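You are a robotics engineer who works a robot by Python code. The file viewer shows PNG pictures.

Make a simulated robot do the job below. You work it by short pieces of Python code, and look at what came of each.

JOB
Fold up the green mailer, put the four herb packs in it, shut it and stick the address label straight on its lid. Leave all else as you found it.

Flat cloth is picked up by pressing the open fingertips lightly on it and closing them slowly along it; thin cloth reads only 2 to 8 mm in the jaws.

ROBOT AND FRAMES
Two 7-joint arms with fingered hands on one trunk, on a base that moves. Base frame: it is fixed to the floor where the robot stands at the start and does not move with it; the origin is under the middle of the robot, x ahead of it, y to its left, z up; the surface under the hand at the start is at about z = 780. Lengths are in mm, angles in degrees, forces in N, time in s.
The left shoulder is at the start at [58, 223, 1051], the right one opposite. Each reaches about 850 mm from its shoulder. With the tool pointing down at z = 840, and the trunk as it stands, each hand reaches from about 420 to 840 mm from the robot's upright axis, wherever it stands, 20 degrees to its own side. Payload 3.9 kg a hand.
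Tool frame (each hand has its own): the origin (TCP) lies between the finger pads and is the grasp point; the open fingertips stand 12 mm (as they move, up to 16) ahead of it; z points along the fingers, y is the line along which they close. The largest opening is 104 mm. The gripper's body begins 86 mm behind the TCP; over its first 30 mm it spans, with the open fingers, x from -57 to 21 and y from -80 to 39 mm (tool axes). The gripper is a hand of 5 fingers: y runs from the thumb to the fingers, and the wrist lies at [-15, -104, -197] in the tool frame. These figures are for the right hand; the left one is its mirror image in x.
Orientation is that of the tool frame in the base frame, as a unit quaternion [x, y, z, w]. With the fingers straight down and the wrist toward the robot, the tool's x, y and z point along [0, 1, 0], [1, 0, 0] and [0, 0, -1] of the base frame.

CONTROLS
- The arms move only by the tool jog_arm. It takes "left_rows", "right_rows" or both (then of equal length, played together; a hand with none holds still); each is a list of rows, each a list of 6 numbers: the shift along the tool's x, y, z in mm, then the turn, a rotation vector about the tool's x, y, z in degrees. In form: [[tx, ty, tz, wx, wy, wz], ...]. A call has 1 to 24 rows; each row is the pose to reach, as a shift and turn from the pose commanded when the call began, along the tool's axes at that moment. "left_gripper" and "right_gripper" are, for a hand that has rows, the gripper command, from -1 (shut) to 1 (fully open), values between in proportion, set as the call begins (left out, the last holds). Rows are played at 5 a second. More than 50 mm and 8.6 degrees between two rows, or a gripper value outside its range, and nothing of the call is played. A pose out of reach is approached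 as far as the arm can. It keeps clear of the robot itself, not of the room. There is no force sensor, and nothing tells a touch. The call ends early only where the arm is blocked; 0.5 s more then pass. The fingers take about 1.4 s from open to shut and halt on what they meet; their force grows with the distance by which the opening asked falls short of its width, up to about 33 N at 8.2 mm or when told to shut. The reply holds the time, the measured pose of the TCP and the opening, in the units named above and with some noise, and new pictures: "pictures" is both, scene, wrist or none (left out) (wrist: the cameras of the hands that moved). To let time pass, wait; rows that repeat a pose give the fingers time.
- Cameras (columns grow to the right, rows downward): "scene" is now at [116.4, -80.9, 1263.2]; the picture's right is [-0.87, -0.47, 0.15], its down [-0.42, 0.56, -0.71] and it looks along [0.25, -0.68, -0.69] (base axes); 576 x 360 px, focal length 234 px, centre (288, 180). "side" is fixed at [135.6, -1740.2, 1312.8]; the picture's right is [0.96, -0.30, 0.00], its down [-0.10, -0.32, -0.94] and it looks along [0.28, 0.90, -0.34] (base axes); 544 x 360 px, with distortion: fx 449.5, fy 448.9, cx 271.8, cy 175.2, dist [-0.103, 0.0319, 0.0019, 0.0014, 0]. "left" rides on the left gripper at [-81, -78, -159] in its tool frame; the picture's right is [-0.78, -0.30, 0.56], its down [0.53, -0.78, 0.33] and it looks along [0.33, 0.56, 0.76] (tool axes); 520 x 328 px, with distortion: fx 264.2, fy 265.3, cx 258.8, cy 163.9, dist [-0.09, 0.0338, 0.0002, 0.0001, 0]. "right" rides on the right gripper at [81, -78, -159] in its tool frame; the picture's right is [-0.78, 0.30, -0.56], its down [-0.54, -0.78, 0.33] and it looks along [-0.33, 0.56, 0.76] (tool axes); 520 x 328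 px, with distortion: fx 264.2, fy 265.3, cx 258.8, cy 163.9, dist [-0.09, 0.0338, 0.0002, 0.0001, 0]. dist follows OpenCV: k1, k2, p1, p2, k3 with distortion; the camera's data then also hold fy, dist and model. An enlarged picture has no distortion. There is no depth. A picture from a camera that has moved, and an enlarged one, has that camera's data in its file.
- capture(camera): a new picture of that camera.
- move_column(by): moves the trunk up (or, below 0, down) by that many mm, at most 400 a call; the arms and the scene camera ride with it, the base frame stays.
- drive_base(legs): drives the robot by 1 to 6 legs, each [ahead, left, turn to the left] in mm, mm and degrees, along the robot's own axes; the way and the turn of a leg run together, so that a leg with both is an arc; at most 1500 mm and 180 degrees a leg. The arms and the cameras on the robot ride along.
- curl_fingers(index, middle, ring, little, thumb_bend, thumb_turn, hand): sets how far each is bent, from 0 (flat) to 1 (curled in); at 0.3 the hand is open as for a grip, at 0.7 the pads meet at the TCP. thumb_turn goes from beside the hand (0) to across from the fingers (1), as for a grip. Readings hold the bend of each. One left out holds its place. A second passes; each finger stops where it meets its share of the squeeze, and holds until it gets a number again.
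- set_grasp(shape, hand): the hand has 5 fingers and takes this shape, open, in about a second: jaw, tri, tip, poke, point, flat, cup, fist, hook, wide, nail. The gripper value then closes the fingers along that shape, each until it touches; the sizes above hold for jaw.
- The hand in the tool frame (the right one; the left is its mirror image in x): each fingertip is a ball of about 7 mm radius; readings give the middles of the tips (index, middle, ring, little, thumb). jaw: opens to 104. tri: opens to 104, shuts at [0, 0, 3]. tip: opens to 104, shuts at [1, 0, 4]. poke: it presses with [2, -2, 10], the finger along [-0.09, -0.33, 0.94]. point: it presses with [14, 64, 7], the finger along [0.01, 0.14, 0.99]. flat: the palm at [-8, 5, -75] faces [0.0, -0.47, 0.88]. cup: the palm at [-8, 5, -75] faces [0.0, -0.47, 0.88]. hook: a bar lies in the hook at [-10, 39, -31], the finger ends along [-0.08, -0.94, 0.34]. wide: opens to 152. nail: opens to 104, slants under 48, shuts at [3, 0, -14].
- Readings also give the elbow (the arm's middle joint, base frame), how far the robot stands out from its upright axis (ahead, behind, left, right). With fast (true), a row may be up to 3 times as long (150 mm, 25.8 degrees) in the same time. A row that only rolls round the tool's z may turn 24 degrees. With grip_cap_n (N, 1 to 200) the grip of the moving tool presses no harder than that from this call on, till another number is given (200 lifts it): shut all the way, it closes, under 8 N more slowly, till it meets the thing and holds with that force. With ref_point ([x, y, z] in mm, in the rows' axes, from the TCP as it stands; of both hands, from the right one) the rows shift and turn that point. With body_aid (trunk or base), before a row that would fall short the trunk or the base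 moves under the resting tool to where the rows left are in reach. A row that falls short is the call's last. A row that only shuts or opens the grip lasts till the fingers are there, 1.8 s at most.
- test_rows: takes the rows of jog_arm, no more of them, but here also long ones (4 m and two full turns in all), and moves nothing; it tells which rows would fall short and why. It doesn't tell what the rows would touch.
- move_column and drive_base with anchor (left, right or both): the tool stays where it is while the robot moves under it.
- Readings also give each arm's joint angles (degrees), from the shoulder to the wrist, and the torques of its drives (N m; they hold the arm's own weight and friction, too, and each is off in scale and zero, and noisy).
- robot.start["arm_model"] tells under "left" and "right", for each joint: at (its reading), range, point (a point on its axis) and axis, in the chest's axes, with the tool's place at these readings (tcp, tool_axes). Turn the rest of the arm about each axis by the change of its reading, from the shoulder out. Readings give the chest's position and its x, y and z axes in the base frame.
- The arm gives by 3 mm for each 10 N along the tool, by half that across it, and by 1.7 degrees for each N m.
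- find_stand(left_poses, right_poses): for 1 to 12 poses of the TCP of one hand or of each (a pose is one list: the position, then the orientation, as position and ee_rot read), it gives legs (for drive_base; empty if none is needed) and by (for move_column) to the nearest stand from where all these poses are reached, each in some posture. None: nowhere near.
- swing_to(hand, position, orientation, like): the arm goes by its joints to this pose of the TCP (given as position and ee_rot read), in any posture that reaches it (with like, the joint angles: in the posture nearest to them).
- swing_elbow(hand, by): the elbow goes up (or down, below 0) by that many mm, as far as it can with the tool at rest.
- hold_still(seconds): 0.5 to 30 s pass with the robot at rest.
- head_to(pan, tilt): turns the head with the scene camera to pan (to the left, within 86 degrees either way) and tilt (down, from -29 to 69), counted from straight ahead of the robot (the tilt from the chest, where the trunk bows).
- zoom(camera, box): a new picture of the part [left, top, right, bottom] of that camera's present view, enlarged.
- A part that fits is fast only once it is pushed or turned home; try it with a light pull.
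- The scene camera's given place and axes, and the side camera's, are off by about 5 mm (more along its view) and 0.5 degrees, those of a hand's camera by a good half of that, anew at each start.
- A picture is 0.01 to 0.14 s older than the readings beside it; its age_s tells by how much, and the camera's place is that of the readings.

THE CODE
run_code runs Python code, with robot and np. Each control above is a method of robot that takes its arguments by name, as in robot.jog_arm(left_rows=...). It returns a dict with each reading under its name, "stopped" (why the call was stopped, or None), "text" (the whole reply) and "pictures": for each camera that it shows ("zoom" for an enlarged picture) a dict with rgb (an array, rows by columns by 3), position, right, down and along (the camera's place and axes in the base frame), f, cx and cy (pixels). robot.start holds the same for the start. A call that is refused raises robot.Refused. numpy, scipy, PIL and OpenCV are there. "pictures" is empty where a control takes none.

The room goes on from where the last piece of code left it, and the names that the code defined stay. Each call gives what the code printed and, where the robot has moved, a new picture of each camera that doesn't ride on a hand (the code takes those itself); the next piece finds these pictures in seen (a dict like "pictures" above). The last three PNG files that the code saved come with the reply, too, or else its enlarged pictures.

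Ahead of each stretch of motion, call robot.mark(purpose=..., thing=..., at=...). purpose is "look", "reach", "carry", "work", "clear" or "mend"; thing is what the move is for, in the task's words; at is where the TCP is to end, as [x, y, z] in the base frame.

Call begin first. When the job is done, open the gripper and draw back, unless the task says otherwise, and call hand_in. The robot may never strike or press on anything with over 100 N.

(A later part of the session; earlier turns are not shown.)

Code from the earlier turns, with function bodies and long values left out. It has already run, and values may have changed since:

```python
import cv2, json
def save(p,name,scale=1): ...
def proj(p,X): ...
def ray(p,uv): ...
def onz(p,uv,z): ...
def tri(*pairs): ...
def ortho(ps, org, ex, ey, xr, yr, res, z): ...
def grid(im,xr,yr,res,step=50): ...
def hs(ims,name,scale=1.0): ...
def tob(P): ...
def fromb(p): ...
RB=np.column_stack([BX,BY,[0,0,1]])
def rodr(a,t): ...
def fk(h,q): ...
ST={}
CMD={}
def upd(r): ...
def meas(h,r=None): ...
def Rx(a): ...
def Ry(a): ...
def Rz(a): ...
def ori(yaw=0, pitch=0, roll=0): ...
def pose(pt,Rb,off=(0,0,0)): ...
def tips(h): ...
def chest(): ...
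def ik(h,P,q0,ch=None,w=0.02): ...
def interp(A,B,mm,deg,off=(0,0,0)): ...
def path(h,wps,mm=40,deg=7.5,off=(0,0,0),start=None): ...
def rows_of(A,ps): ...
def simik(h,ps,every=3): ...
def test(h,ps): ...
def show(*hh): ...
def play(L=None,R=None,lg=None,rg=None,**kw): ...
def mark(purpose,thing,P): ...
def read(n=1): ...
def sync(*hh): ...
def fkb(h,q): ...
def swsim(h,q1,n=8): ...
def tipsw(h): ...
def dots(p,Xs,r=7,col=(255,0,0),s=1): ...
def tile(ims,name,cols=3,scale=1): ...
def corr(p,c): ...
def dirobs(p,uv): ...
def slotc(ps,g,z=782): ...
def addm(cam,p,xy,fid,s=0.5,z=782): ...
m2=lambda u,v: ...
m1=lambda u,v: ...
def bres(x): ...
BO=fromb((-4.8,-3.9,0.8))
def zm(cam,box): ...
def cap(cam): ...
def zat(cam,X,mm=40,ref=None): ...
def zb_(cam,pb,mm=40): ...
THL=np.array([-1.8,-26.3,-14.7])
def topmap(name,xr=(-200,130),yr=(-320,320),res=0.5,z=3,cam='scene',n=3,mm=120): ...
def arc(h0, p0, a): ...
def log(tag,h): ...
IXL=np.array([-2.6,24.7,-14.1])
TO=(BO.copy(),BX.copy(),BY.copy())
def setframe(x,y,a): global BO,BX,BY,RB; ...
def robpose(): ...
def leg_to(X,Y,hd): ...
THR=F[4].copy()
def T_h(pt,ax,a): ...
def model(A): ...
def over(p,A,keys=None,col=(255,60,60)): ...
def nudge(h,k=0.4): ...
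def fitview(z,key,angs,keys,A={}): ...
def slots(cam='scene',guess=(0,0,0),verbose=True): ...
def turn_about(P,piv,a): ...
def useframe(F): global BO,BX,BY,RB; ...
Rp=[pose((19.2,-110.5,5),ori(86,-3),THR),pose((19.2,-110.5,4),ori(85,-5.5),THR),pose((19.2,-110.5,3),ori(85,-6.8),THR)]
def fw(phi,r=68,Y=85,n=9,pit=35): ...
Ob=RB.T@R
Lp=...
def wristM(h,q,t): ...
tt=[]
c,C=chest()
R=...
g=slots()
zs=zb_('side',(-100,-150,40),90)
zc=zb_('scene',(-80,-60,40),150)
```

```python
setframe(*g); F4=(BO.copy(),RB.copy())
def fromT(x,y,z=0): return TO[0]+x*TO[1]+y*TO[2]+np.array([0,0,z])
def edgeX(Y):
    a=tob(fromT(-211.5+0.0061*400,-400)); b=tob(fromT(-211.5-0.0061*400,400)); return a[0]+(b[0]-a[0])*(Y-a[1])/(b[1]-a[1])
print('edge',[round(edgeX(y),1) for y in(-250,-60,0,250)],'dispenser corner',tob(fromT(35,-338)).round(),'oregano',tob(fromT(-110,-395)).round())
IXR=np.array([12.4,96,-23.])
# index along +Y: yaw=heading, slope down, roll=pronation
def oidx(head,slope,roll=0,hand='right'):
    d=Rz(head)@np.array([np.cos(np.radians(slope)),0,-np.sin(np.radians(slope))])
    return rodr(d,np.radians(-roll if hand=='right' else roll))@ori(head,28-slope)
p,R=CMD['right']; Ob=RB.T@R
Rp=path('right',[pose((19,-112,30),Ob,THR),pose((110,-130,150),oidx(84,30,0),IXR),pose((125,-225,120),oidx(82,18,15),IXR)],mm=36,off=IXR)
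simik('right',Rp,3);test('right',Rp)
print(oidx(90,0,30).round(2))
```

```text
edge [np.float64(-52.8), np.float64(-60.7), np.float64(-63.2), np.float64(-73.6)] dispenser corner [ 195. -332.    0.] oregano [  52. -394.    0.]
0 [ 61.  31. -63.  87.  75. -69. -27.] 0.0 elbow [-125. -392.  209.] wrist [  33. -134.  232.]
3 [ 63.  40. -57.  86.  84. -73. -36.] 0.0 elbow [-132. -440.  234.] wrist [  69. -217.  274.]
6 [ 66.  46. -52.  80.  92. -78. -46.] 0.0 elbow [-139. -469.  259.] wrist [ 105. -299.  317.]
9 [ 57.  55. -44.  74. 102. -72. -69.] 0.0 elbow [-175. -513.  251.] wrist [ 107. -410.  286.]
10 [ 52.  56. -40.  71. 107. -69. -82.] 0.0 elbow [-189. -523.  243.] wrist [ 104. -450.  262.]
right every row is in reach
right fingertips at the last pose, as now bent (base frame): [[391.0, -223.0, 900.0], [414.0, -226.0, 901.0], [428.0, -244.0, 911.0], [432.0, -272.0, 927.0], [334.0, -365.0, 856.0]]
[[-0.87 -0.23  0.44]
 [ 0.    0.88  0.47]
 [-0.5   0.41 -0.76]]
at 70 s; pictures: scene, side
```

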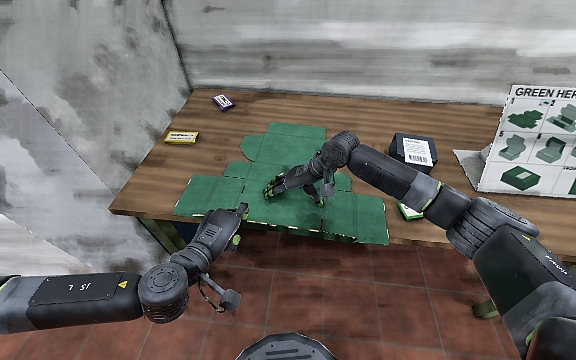

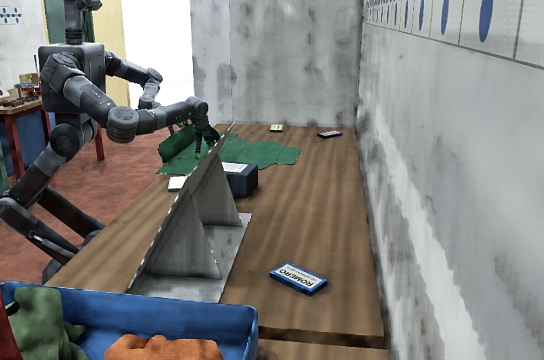

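```python
Rp=path('right',[pose((19,-112,30),Ob,THR),pose((110,-130,150),oidx(84,30,0),IXR)],mm=36,off=IXR)
Lp=path('left',[pose((-140,80,85),ori(-15,30),THL),pose((-120,50,130),ori(-10,15),THL)],mm=25,off=THL)
mark('reach','back wall of the green mailer',pose((125,-225,120),oidx(82,18,15),IXR))
play(L=Lp,R=Rp)
upd(robot.curl_fingers(index=0.0,middle=1,ring=1,little=1,thumb_bend=0.85,thumb_turn=1,hand='right'))
upd(robot.set_grasp(shape='jaw',hand='left'))
show(); print(ST['right_fingertips']); print(ST['left_fingertips'])
t=tipsw('right')
tile([zat('scene',t[0]/2+t[4]/2,100),zat('side',t[0]/2+t[4]/2,80),zat('left',t[0]/2+t[4]/2,100),cap('right')],'a.png',2,1.5)
```

```text
left tcp [-88.7  45.9 121.9] meas-cmd [ 2.2 -0.8 -0.7] rot [0.2 0.3 0.1] gap 94.9 q [ 82.  40. -94. 134.  25. -73.  79.] elbow [-309.  380.  301.]
   tips [[-36.0, 31.9, 133.9], [-32.5, 47.8, 131.8], [-33.1, 65.0, 134.3], [-38.2, 80.6, 149.1], [-143.4, 55.2, 105.5]] bend [0.32, 0.32, 0.35, 0.41, 0.34, 0.98]
right tcp [ 113.4 -228.7  131.7] meas-cmd [ 1.2 -1.2  1.3] rot [-0.  -0.   0.1] gap 63.3 q [ 68.  48. -50.  77.  94. -81. -49.] elbow [-139. -480.  267.]
   tips [[111.6, -131.6, 152.7], [120.8, -247.9, 168.7], [133.6, -252.3, 173.7], [143.3, -250.1, 165.9], [109.7, -208.7, 142.9]] bend [0.01, 0.89, 0.89, 0.84, 0.91, 0.97]
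[[11.7, 95.6, -24.4], [-9.4, -19.7, -36.3], [-22.5, -22.9, -41.2], [-32.0, -19.5, -33.5], [5.7, 19.1, -11.9]]
[[-4.7, 55.6, 2.2], [11.5, 55.7, 4.4], [28.4, 52.9, 1.1], [42.9, 49.2, -15.1], [-0.4, -57.8, 1.8]]
at 76 s; pictures: scene, side, a.png
```

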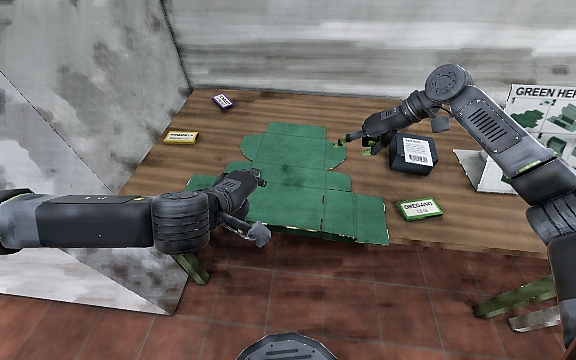

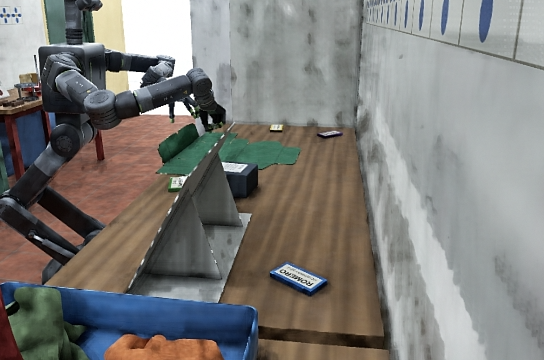

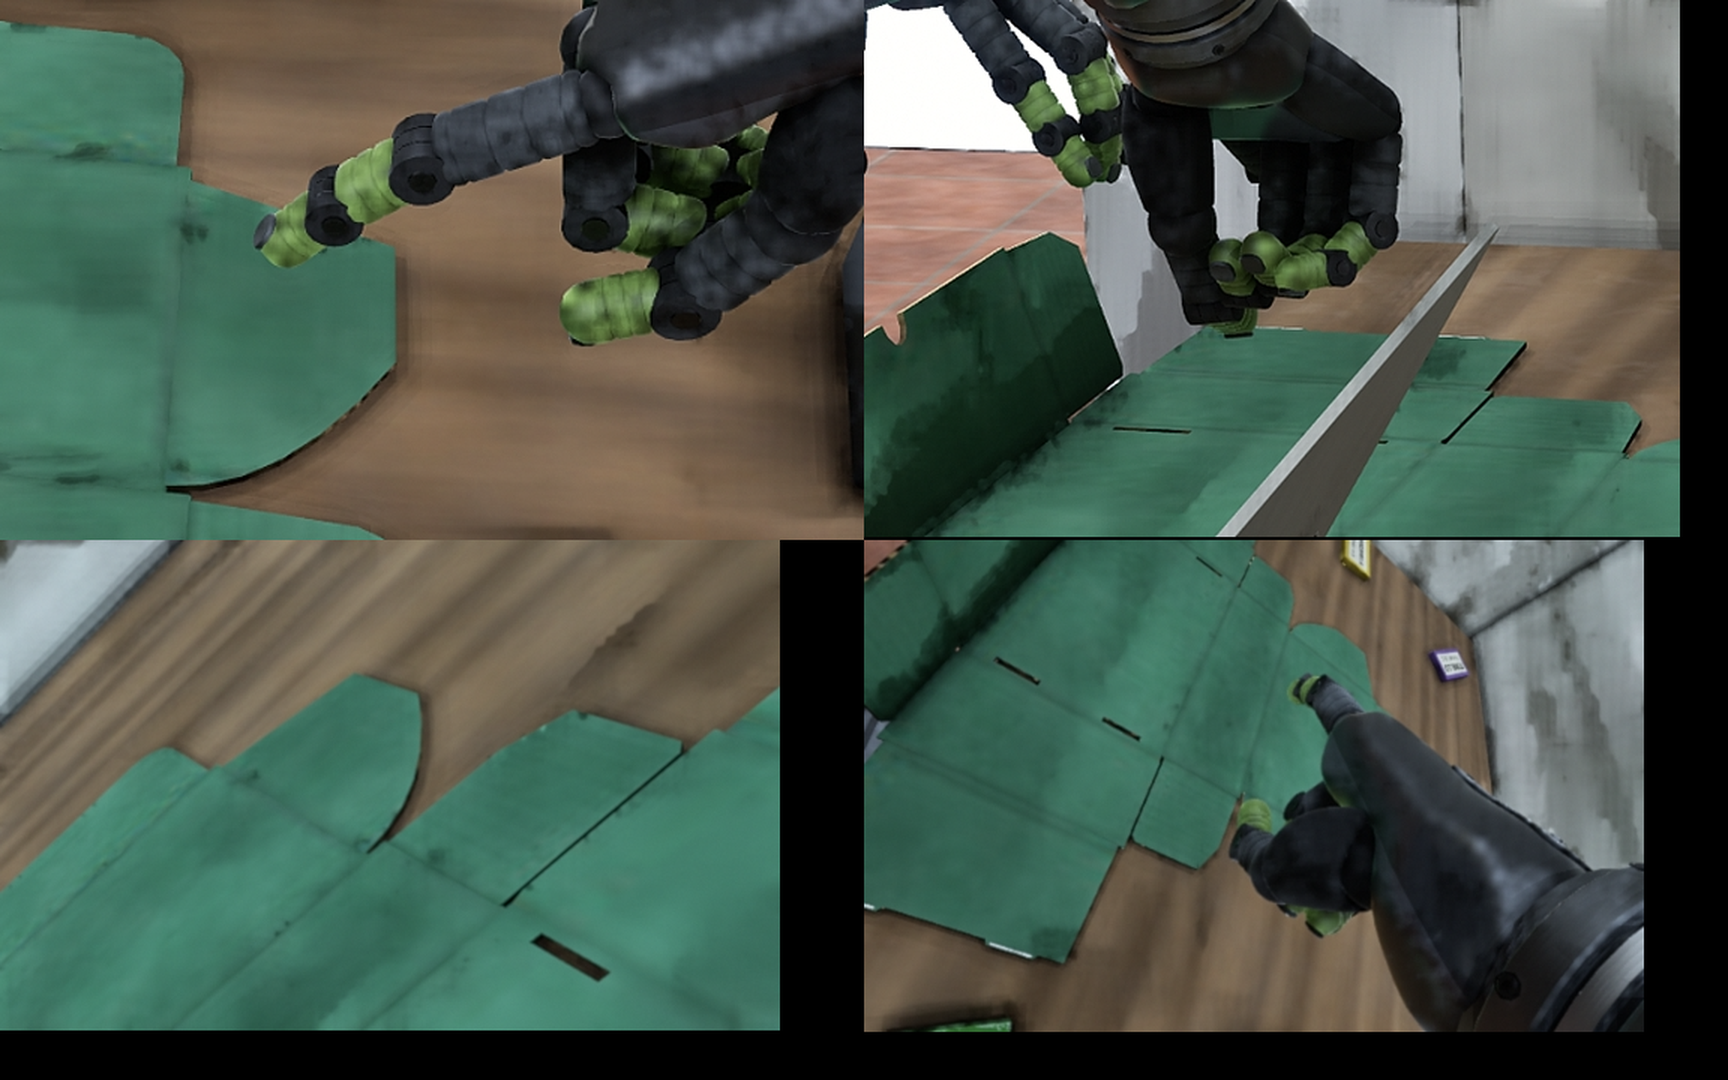

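```python
z=zat('scene',t[0]/2+t[4]/2,100); p,R=meas('right')
def onx(z,uv,x0):
    o,d=ray(z,uv); o=R.T@(o-p); d=R.T@d; return (o+d*(x0-o[0])/d[0]).round(1)
for n,uv,x0 in(('tip',(282,238),11.7),('DIP',(337,224),19),('PIP',(422,181),18.5),('MCP',(600,112),14),('thumb',(590,312),5.7),('thIP',(685,320),14),('midPIP',(592,228),-2),('knuckle top',(600,20),-5)):
    print(n,onx(z,(uv[0]/1.5,uv[1]/1.5),x0))
```

```text
tip [ 11.7  95.2 -23.9]
DIP [ 19.   82.4 -37. ]
PIP [ 18.5  64.5 -53.3]
MCP [ 14.   28.2 -76.5]
thumb [ 5.7 16.7 -9.5]
thIP [ 14.   -4.5 -18.6]
midPIP [ -2.   20.9 -29.9]
knuckle top [ -5.   31.6 -88.1]
at 76 s; pictures: 551_zoom.png
```

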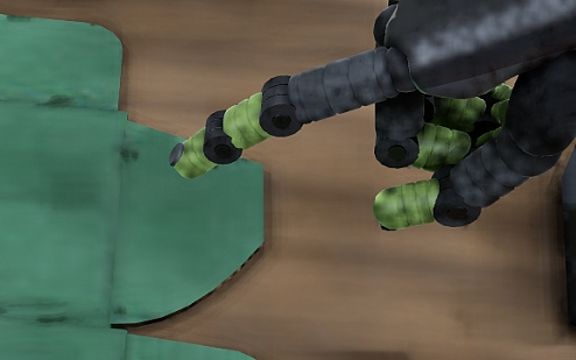

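```python
IXR=np.array([11.7,95.6,-24.2])
def oidx(head,slope,roll=0,hand='right'):
    d=Rz(head)@np.array([np.cos(np.radians(slope)),0,-np.sin(np.radians(slope))])
    return rodr(d,np.radians(-roll if hand=='right' else roll))@ori(head,38-slope)
nudge('left');nudge('right')
TJ=np.array([0,-50,2.5])
OLj=ori(-8,0.8)
Lp=path('left',[pose((-70,-20,115),ori(-8,4),TJ),pose((-62,-45,40),OLj,TJ),pose((-64,-45,14),OLj,TJ)],mm=28,off=TJ)+[pose((x,-45,14),OLj,TJ) for x in(-72,-79,-87,-95,-100)]
Rp=path('right',[pose((100,-240,115),oidx(88,20,25),IXR)],mm=20,deg=4,off=IXR)
test('left',Lp);test('right',Rp); simik('left',Lp,4)
mark('work','green mailer, tipped on the table edge to raise its back',Lp[-1])
play(L=Lp,R=Rp,lg=0.63); show(); print(ST['left_fingertips'])
g=slots(guess=(-25,0,-1))
tile([zb_('scene',(-40,-40,20),260),zb_('side',(-40,-100,30),200),cap('left'),cap('right')],'a.png',2,1.5)
```

```text
left every row is in reach
left fingertips at the last pose, as now bent (base frame): [[360.0, -26.0, 796.0], [369.0, -12.0, 795.0], [377.0, 2.0, 798.0], [385.0, 16.0, 817.0], [267.0, 48.0, 795.0]]
right every row is in reach
right fingertips at the last pose, as now bent (base frame): [[361.0, -223.0, 896.0], [347.0, -340.0, 888.0], [355.0, -348.0, 896.0], [367.0, -347.0, 894.0], [354.0, -296.0, 867.0]]
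0 [ 83.  35. -93. 128.  30. -74.  78.] 0.0 elbow [-284.  360.  304.] wrist [-212.   66.  293.]
4 [ 84.  18. -92. 106.  41. -74.  73.] 0.0 elbow [-226.  282.  300.] wrist [-129.   -4.  287.]
8 [ 76.  14. -97. 100.  35. -70.  75.] 0.0 elbow [-227.  260.  258.] wrist [-127.  -22.  213.]
12 [ 76.  15. -97. 106.  32. -73.  79.] 0.0 elbow [-232.  268.  254.] wrist [-155.  -22.  213.]
left tcp [-49.1 -53.1  17.7] meas-cmd [ 1.4 -1.2  0.5] rot [ 0.2 -0.1 -0.1] gap 82.1 q [ 76.  16. -97. 106.  32. -73.  79.] elbow [-232.  267.  252.]
   tips [[-0.8, -65.5, 15.4], [1.1, -49.9, 13.3], [4.3, -32.4, 18.6], [5.4, -17.6, 33.7], [-98.6, -46.5, 13.5]] bend [0.37, 0.37, 0.38, 0.38, 0.39, 0.98]
right tcp [ 141.5 -322.    73. ] meas-cmd [ 0.7 -1.3 -0.9] rot [ 0.3 -0.2  0. ] gap 63.2 q [  49.   55.  -36.   64.  117.  -74. -106.] elbow [-192. -523.  227.]
   tips [[100.5, -241.5, 114.5], [132.6, -346.2, 125.7], [143.9, -348.9, 135.5], [153.2, -348.7, 144.6], [127.8, -308.6, 86.1]] bend [0.01, 1.0, 1.0, 1.0, 0.91, 0.97]
[[-5.5, 49.5, 3.0], [10.2, 49.2, 5.2], [28.0, 50.0, 0.0], [42.9, 49.2, -15.1], [-0.4, -50.0, 3.4]]
{'RB': [16.5, -124.8], 'RF': [-69.9, -122.7]}
pose [-23.7  -1.9] -1.4
at 79 s; pictures: scene, side, a.png
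```

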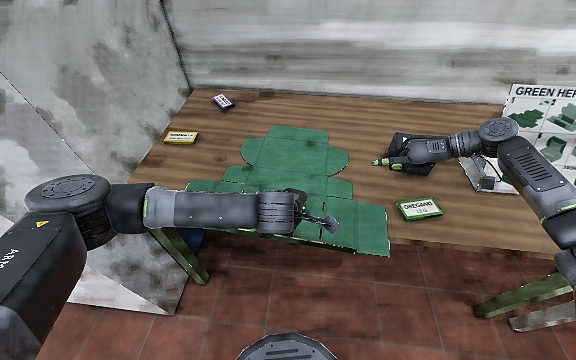

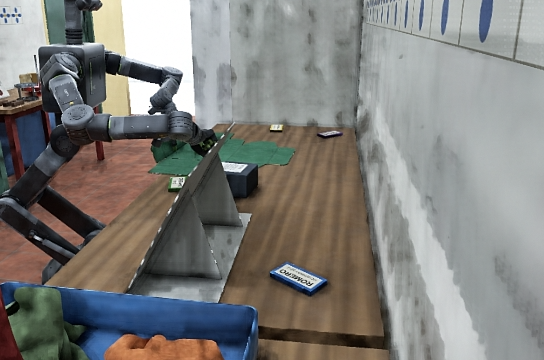

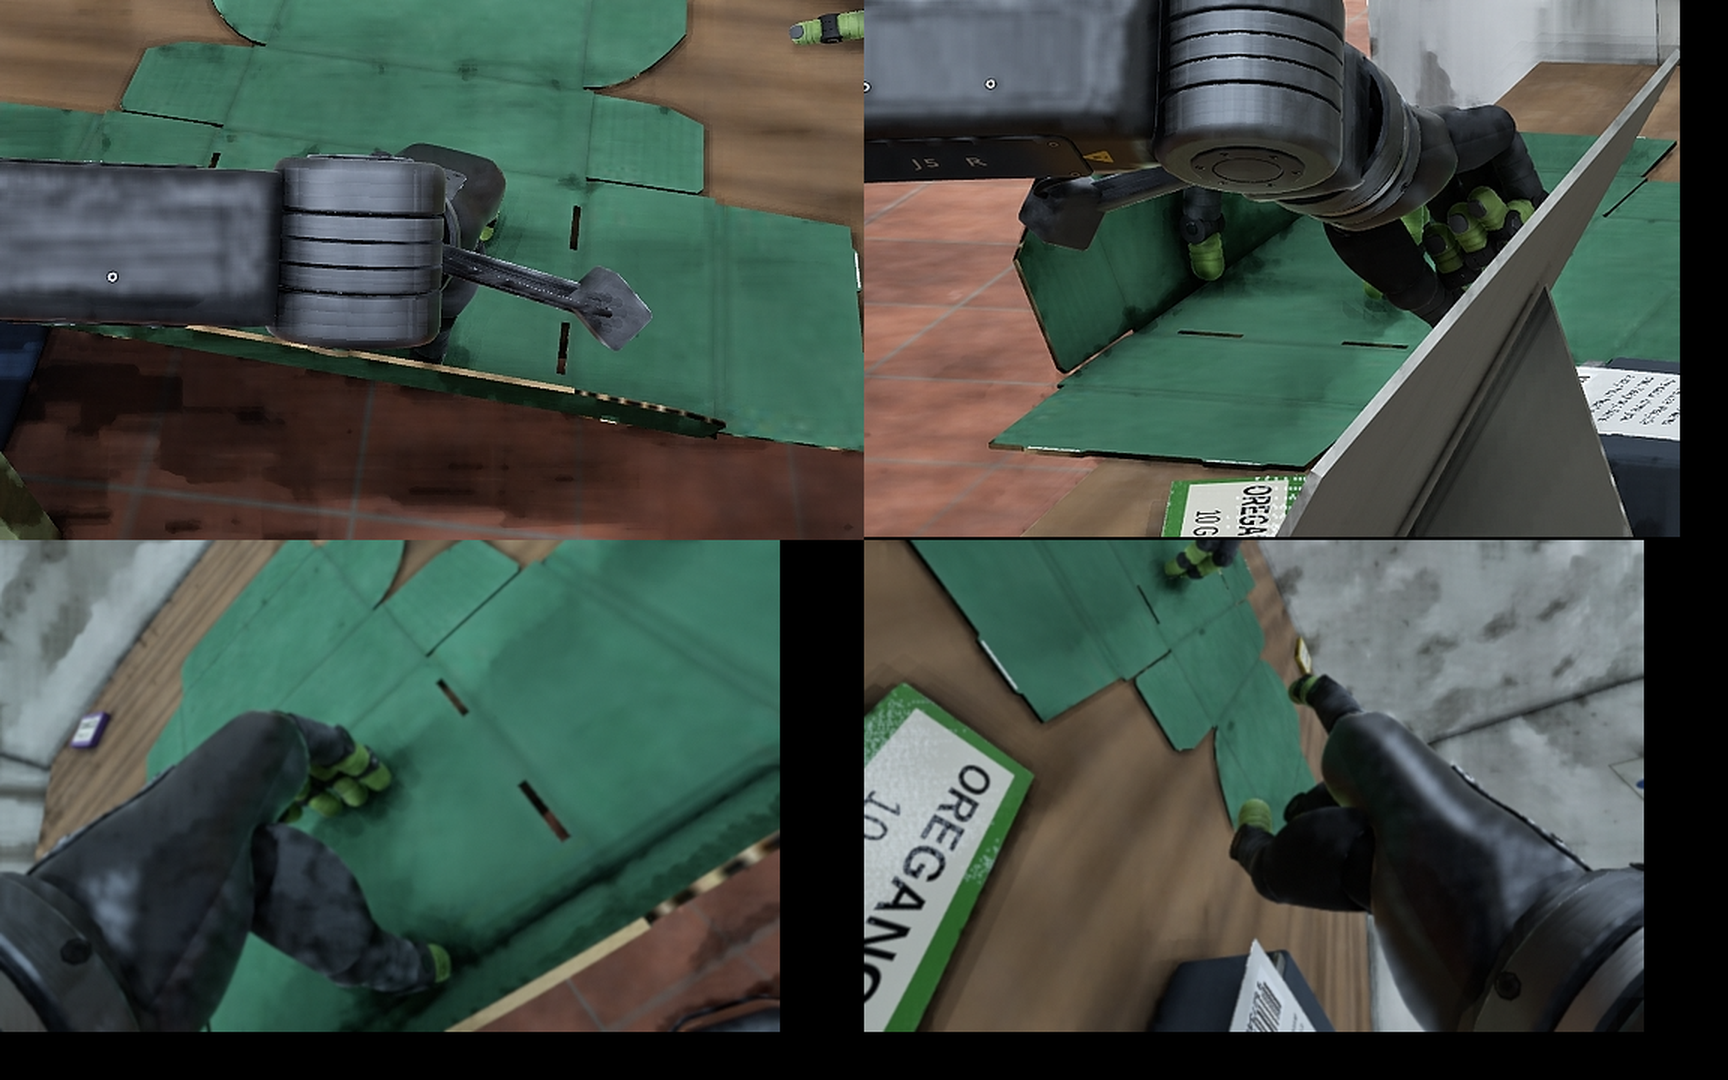

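```python
PLc=CMD['left']
setframe(*g); F5=(BO.copy(),RB.copy())
EA=fromT(-211.5+0.0061*400,-400); EB=fromT(-211.5-0.0061*400,400); EA[2]=EB[2]=BO[2]; EU=(EA-EB)/np.linalg.norm(EA-EB)
def tiltP(P,a):
    R=rodr(EU,np.radians(a)); return (EA+R@(P[0]-EA),R@P[1])
print(tob(tiltP((fromb((81.5,0,0)),np.eye(3)),30)[0]),edgeX(0))
PLh=(PLc[0]+np.array([0,0,-6.0]),PLc[1])
Lp=[(PLc[0]+np.array([0,0,-4.]),PLc[1]),PLh]+[tiltP(PLh,a) for a in(2,5,9,14,19,24,28,31)]
test('left',Lp)
play(L=Lp); show()
def tiltframe(a):
    P=tiltP((F5[0],F5[1]),a); return (P[0],P[1])
def overT(p,A,a,keys=None,col=(255,60,60)):
    im=np.ascontiguousarray(p['rgb']).astype(np.uint8).copy(); o,R=tiltframe(a)
    for k,v in model(A).items():
        if keys and k not in keys: continue
        W=np.array([o+R@x for x in v]); W=np.vstack([np.linspace(W[i],W[(i+1)%len(W)],6)[:-1] for i in range(len(W))])
        if ((W-p['position'])@p['along']).min()<5: continue
        cv2.polylines(im,[np.clip(proj(p,W)*16,-1e6,1e6).astype(np.int32)],True,col,1,cv2.LINE_AA,4)
    return im
V=[zb_('scene',(120,-60,60),300),zb_('side',(140,-100,60),280),cap('left'),cap('right')]
tile([overT(v,{'f':72,'b':-8,'l':-4},31) for v in V],'a.png',2,1.6)
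```

```text
[65.36290452 -1.07016497 60.35674715] -39.47864929890498
left every row is in reach
left fingertips at the last pose, as now bent (base frame): [[341.0, -15.0, 818.0], [351.0, -1.0, 820.0], [358.0, 13.0, 825.0], [359.0, 30.0, 838.0], [276.0, 42.0, 768.0]]
left tcp [-32.8 -53.1  17.5] meas-cmd [ 0.  -1.9  2.5] rot [0.2 0.4 0.2] gap 85.4 q [  68.   16. -110.  114.  -14.  -84.   95.] elbow [-234.  261.  210.]
   tips [[10.3, -64.6, 39.8], [12.6, -48.8, 40.4], [12.1, -31.5, 45.8], [4.9, -17.2, 59.7], [-73.8, -46.7, -11.0]] bend [0.37, 0.38, 0.38, 0.38, 0.37, 0.98]
right tcp [ 172.4 -315.8   73.1] meas-cmd [ 0.2 -1.1 -0.8] rot [ 0.3 -0.2  0. ] gap 63.2 q [  49.   55.  -36.   64.  117.  -74. -106.] elbow [-154. -522.  228.]
   tips [[129.5, -236.4, 114.6], [164.1, -340.2, 125.8], [175.5, -342.7, 135.6], [184.8, -342.2, 144.7], [158.4, -302.7, 86.2]] bend [0.01, 1.0, 1.0, 1.0, 0.91, 0.97]
at 81 s; pictures: scene, side, a.png
```

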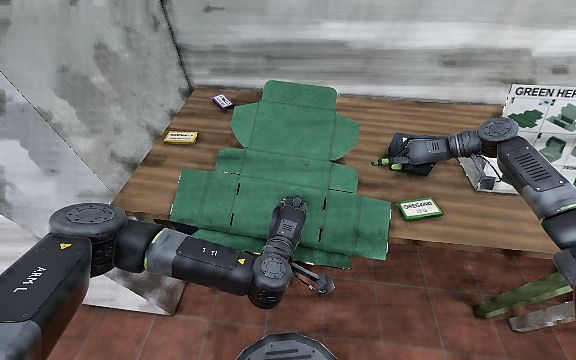

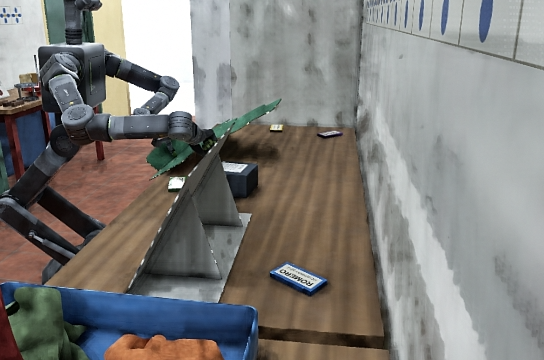

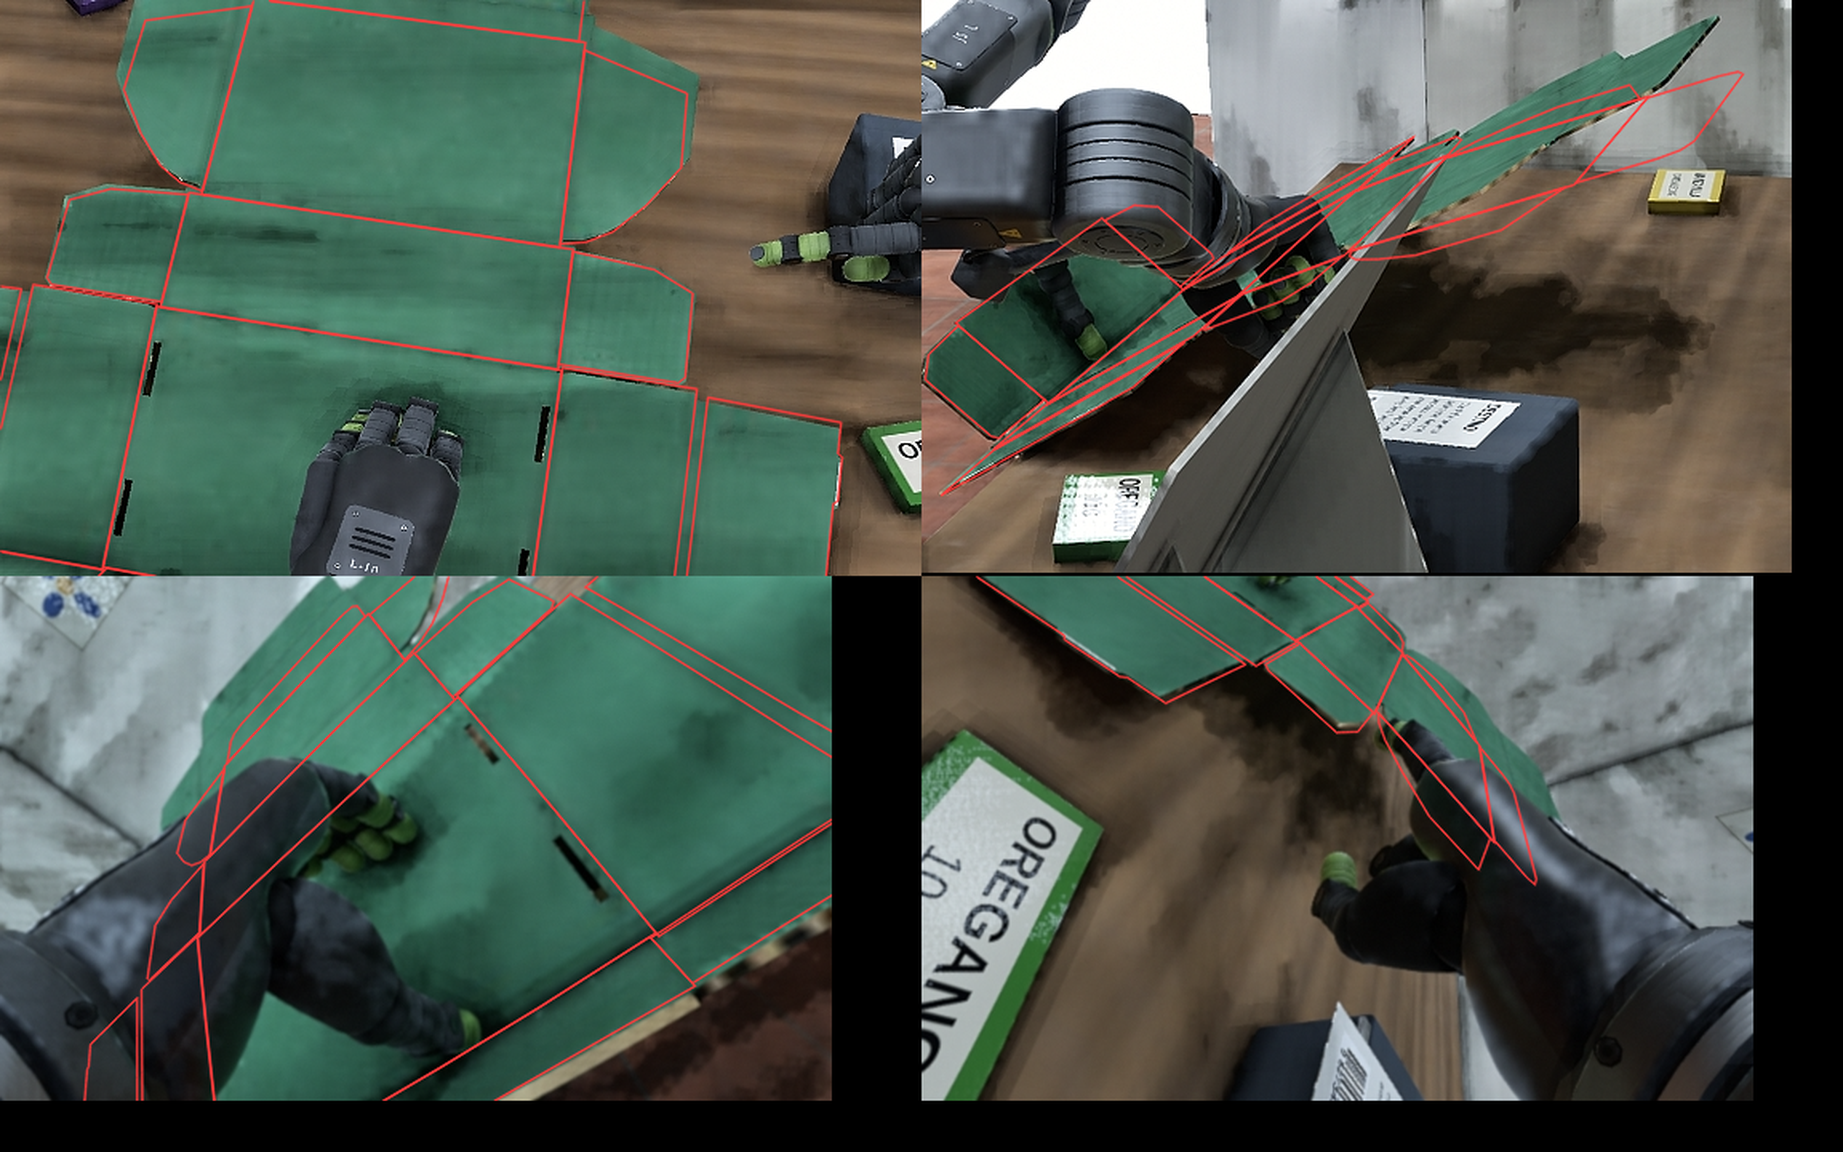

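```python
def bw(tau,phi,Y=-108,s=68,n=10.5,slope=7,roll=42,head=90):
    a=np.radians(phi); o,R=tiltframe(tau)
    X=o+R@np.array([81.5+s*np.cos(a)+n*np.sin(a),Y,1.5+s*np.sin(a)-n*np.cos(a)])
    return pose(tob(X),oidx(head,slope,roll),IXR)
Rp=path('right',[bw(31,-3,-232,n=22,slope=9,roll=38),bw(31,-3,-108,n=21)],mm=22,deg=4,off=IXR)
def clear_report(h,ps):
    cam=np.array([81 if h=='right' else -81,-78,-159.])
    for P in ps: print('cam',tob(P[0]+P[1]@cam).round(),'wrist',tob(P[0]+P[1]@np.array([-15 if h=='right' else 15,-104,-197.])).round(),'thumbIP',tob(P[0]+P[1]@np.array([6,-4.5,-18.6])).round(),'tip',tob(P[0]+P[1]@IXR).round())
seq=[(31,-3,7,42),(28,4,8,42),(23,13,10,44),(17,24,12,46),(11,35,14,48),(5,46,16,50),(0,56,17,52)]
Rq=[bw(t_,f_,slope=sl,roll=ro) for t_,f_,sl,ro in seq]+[bw(0,f_,slope=17,roll=52+(f_-56)*0.2) for f_ in(66,76,86,96,105,113,120)]
clear_report('right',Rp[::3]+Rq[::2]); simik('right',Rp+Rq,4); test('right',Rp+Rq)
print('dispenser corner',tob(fromT(35,-338)).round(),tob(fromT(20,-450)).round(),'oregano',tob(fromT(-110,-395)).round())
```

```text
cam [  67. -453.  142.] wrist [ 145. -478.  209.] thumbIP [ 165. -324.   75.] tip [ 131. -235.  106.]
cam [  77. -456.   80.] wrist [ 147. -487.  154.] thumbIP [ 177. -317.   42.] tip [ 135. -233.   77.]
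cam [  82. -415.   58.] wrist [ 148. -448.  135.] thumbIP [ 182. -273.   34.] tip [ 136. -192.   70.]
cam [  83. -353.   54.] wrist [ 146. -388.  133.] thumbIP [ 183. -210.   36.] tip [ 135. -130.   72.]
cam [  78. -333.   63.] wrist [ 140. -368.  142.] thumbIP [ 178. -190.   47.] tip [ 130. -109.   82.]
cam [  84. -334.   67.] wrist [ 143. -364.  151.] thumbIP [ 183. -191.   47.] tip [ 133. -109.   77.]
cam [  88. -334.   68.] wrist [ 142. -358.  156.] thumbIP [ 187. -191.   44.] tip [ 134. -109.   65.]
cam [  86. -334.   64.] wrist [ 134. -352.  157.] thumbIP [ 184. -191.   39.] tip [ 128. -108.   52.]
cam [  70. -335.   74.] wrist [ 112. -352.  170.] thumbIP [ 166. -190.   56.] tip [ 108. -108.   65.]
cam [  51. -336.   77.] wrist [  87. -351.  176.] thumbIP [ 145. -188.   65.] tip [  85. -108.   70.]
cam [  34. -336.   73.] wrist [  65. -351.  174.] thumbIP [ 126. -187.   67.] tip [  65. -108.   68.]
0 [  48.   53.  -35.   61.  118.  -73. -111.] 0.0 elbow [-155. -518.  220.] wrist [ 145. -479.  209.]
4 [  45.   45.  -30.   47.  124.  -76. -134.] 0.0 elbow [-149. -486.  190.] wrist [ 149. -490.  136.]
8 [  43.   41.  -31.   57.  121.  -66. -130.] 0.0 elbow [-149. -466.  172.] wrist [ 146. -408.  134.]
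12 [  44.   39.  -33.   63.  119.  -60. -125.] 0.0 elbow [-146. -458.  169.] wrist [ 142. -367.  146.]
16 [  45.   41.  -36.   66.  112.  -57. -128.] 0.0 elbow [-144. -462.  175.] wrist [ 139. -354.  158.]
20 [  39.   46.  -35.   80.  110.  -51. -128.] 0.0 elbow [-168. -494.  174.] wrist [ 100. -352.  174.]
24 [  31.   50.  -32.   92.  110.  -45. -132.] 0.0 elbow [-197. -519.  172.] wrist [  56. -352.  171.]
right every row is in reach
right fingertips at the last pose, as now bent (base frame): [[359.0, -77.0, 846.0], [351.0, -181.0, 879.0], [353.0, -184.0, 894.0], [355.0, -184.0, 907.0], [379.0, -152.0, 844.0]]
dispenser corner [ 227. -325.    0.] [ 219. -437.    0.] oregano [  86. -390.    0.]
at 81 s; pictures: scene, side
```

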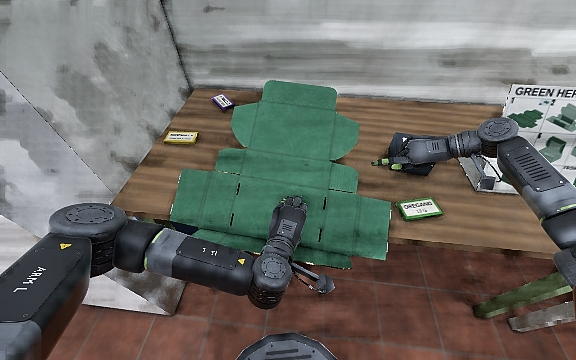

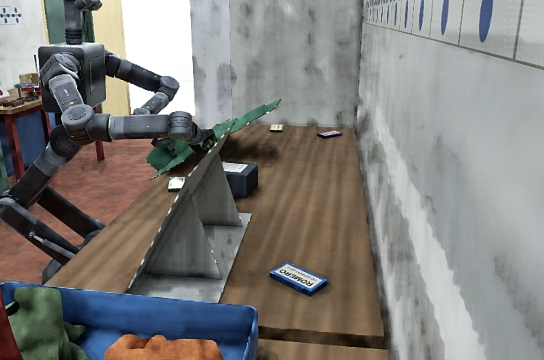

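```python
Rp=path('right',[bw(31,-3,-216,n=21,slope=11,roll=36,head=76),bw(31,-3,-160,n=22,slope=9,roll=40,head=84),bw(31,-3,-108,n=19,slope=8)],mm=20,deg=4,off=IXR)
clear_report('right',Rp[::2])
mark('reach','back wall of the green mailer',Rp[-1])
play(R=Rp); show('right')
V=[zb_('scene',(120,-180,60),160),zb_('side',(120,-200,60),160),cap('left'),cap('right')]
tile([overT(v,{'f':72,'b':-3,'l':0},31,['b','ebR','sR','iR','base']) for v in V],'a.png',2,1.6)
```

```text
cam [  56. -446.  144.] wrist [ 134. -475.  212.] thumbIP [ 161. -323.   77.] tip [ 131. -231.  106.]
cam [  41. -434.  108.] wrist [ 110. -472.  180.] thumbIP [ 159. -316.   56.] tip [ 133. -224.   88.]
cam [  27. -420.   71.] wrist [  87. -466.  146.] thumbIP [ 157. -308.   35.] tip [ 135. -217.   69.]
cam [  49. -393.   64.] wrist [ 109. -434.  141.] thumbIP [ 168. -268.   35.] tip [ 135. -180.   70.]
cam [  67. -364.   60.] wrist [ 128. -400.  139.] thumbIP [ 176. -228.   37.] tip [ 135. -144.   72.]
cam [  82. -333.   59.] wrist [ 144. -366.  139.] thumbIP [ 182. -190.   41.] tip [ 134. -109.   75.]
right tcp [ 194.7 -176.2   33.8] meas-cmd [ 0.3 -0.4  0.1] rot [ 0.2 -0.3  0.2] gap 65.0 q [  44.   39.  -33.   62.  119.  -60. -127.] elbow [-144. -457.  167.]
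   tips [[131.9, -109.8, 76.7], [175.0, -211.7, 76.1], [183.4, -215.6, 88.2], [189.6, -216.5, 99.6], [176.2, -167.0, 44.4]] bend [0.0, 1.0, 1.0, 1.0, 0.91, 0.97]
at 84 s; pictures: scene, side, a.png
```

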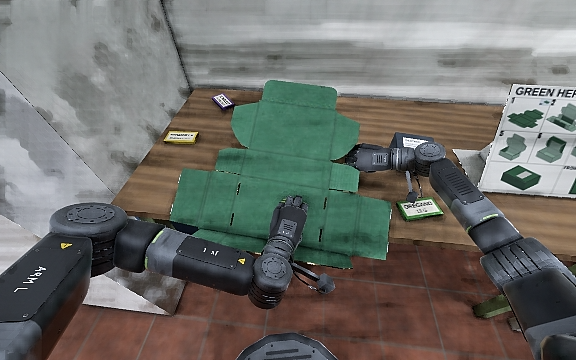

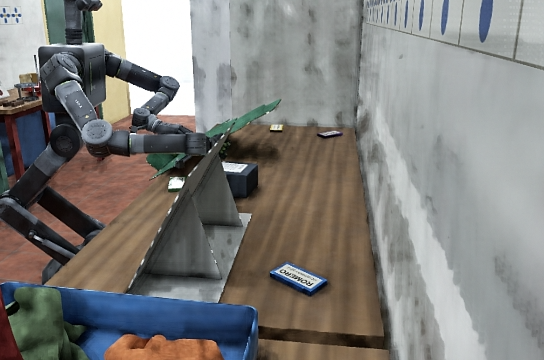

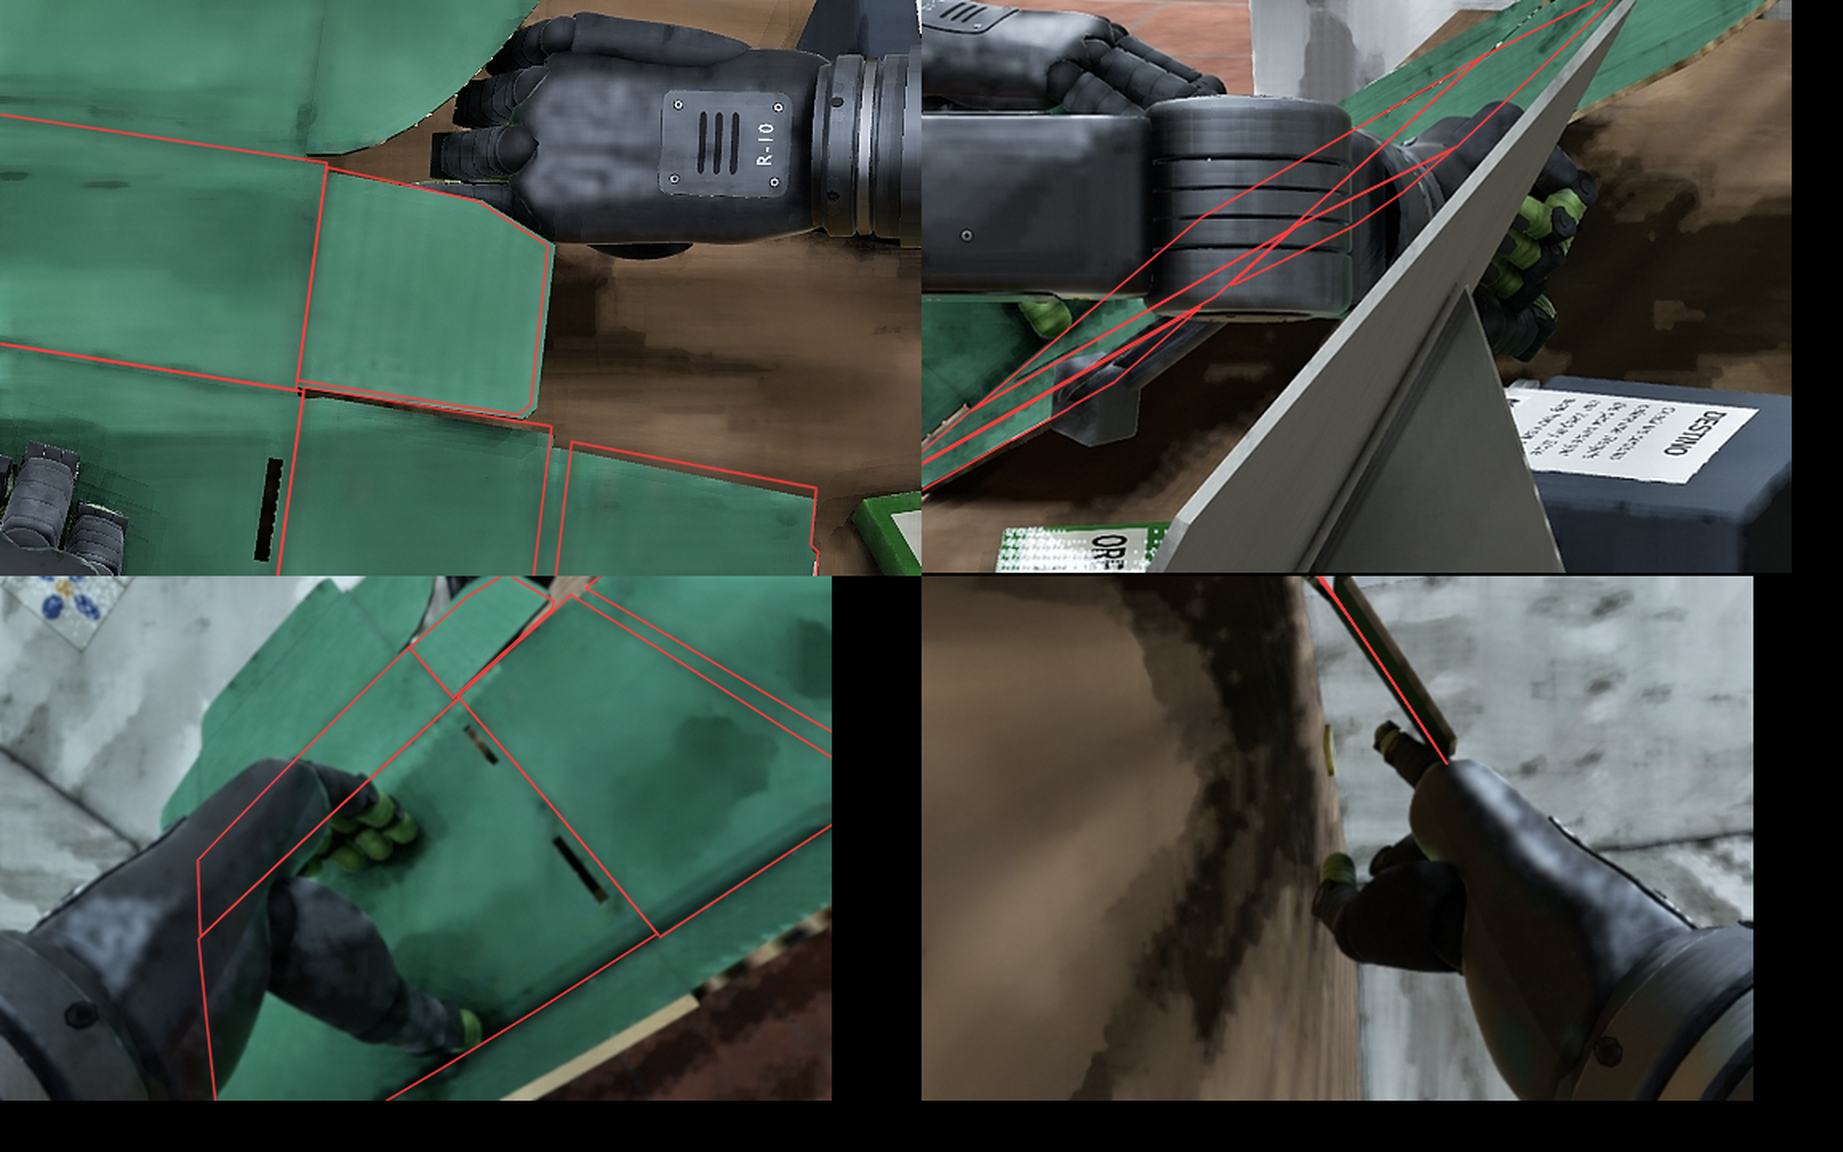

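```python
PLh2=(PLc[0]+np.array([0,0,-9.0]),PLc[1])
seq=[(31,-3,3,37,90,14),(30,3,2,35,90,11),(28.5,11,2,35,90,10.5),(26,21,2,36,91,10.5),(22,33,3,37,92,10.5),(17,46,4,38,93,10.5),(11,58,6,40,93,10.5),(5,68,8,42,93,10.5),(0,77,10,44,93,10.5),(0,84,11,46,93,10.5)]
Rq=[bw(t_,f_,slope=sl,roll=ro,head=hd,n=n) for t_,f_,sl,ro,hd,n in seq]
Lq=[tiltP(PLh2,t_) for t_ in(31,29.5,28,25,21,16,10,4,-1.5,-2)]
clear_report('right',Rq[::2]); test('right',Rq)
mark('work','back wall of the green mailer',Rq[-1])
play(L=Lq,R=Rq); show()
g=slots()
V=[zb_('scene',(80,-60,80),300),zb_('side',(80,-100,100),300),cap('left'),cap('right')]
tile([over(v,{'f':72,'b':84,'l':0}) for v in V],'a.png',2,1.6)
```

```text
cam [  76. -331.   49.] wrist [ 145. -371.  120.] thumbIP [ 175. -187.   34.] tip [ 131. -109.   79.]
cam [  70. -331.   58.] wrist [ 140. -372.  126.] thumbIP [ 169. -187.   42.] tip [ 126. -110.   91.]
cam [  73. -333.   63.] wrist [ 143. -371.  134.] thumbIP [ 167. -186.   48.] tip [ 120. -110.   94.]
cam [  72. -335.   61.] wrist [ 139. -367.  138.] thumbIP [ 164. -186.   44.] tip [ 113. -109.   83.]
cam [  69. -335.   56.] wrist [ 130. -362.  139.] thumbIP [ 161. -187.   36.] tip [ 107. -108.   65.]
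right every row is in reach
right fingertips at the last pose, as now bent (base frame): [[395.0, -97.0, 850.0], [390.0, -207.0, 858.0], [395.0, -213.0, 871.0], [400.0, -216.0, 882.0], [411.0, -170.0, 824.0]]
left tcp [-24.1 -52.6  14.8] meas-cmd [ 1.2 -1.9  7. ] rot [ 0.1 -1.1  0.1] gap 84.5 q [ 76.  15. -98. 105.  34. -72.  79.] elbow [-216.  263.  258.]
   tips [[24.5, -63.7, 11.8], [27.3, -47.1, 11.2], [28.8, -30.5, 14.7], [29.7, -15.5, 29.8], [-73.9, -46.9, 11.6]] bend [0.37, 0.37, 0.38, 0.38, 0.38, 0.98]
right tcp [ 168.2 -174.1   35.7] meas-cmd [ 1.5 -1.5  1. ] rot [ 0.1 -0.1 -0.3] gap 63.6 q [  40.   42.  -34.   71.  117.  -58. -127.] elbow [-156. -475.  166.]
   tips [[104.0, -108.2, 73.4], [147.6, -208.5, 78.5], [155.4, -211.3, 91.3], [160.9, -211.3, 103.0], [148.6, -165.5, 44.6]] bend [0.0, 1.0, 1.0, 1.0, 0.91, 0.97]
{'RB': [39.6, -122.4], 'RF': [-47.2, -121.7]}
pose [-2.8 -0.2] -0.45
at 88 s; pictures: scene, side, a.png
```

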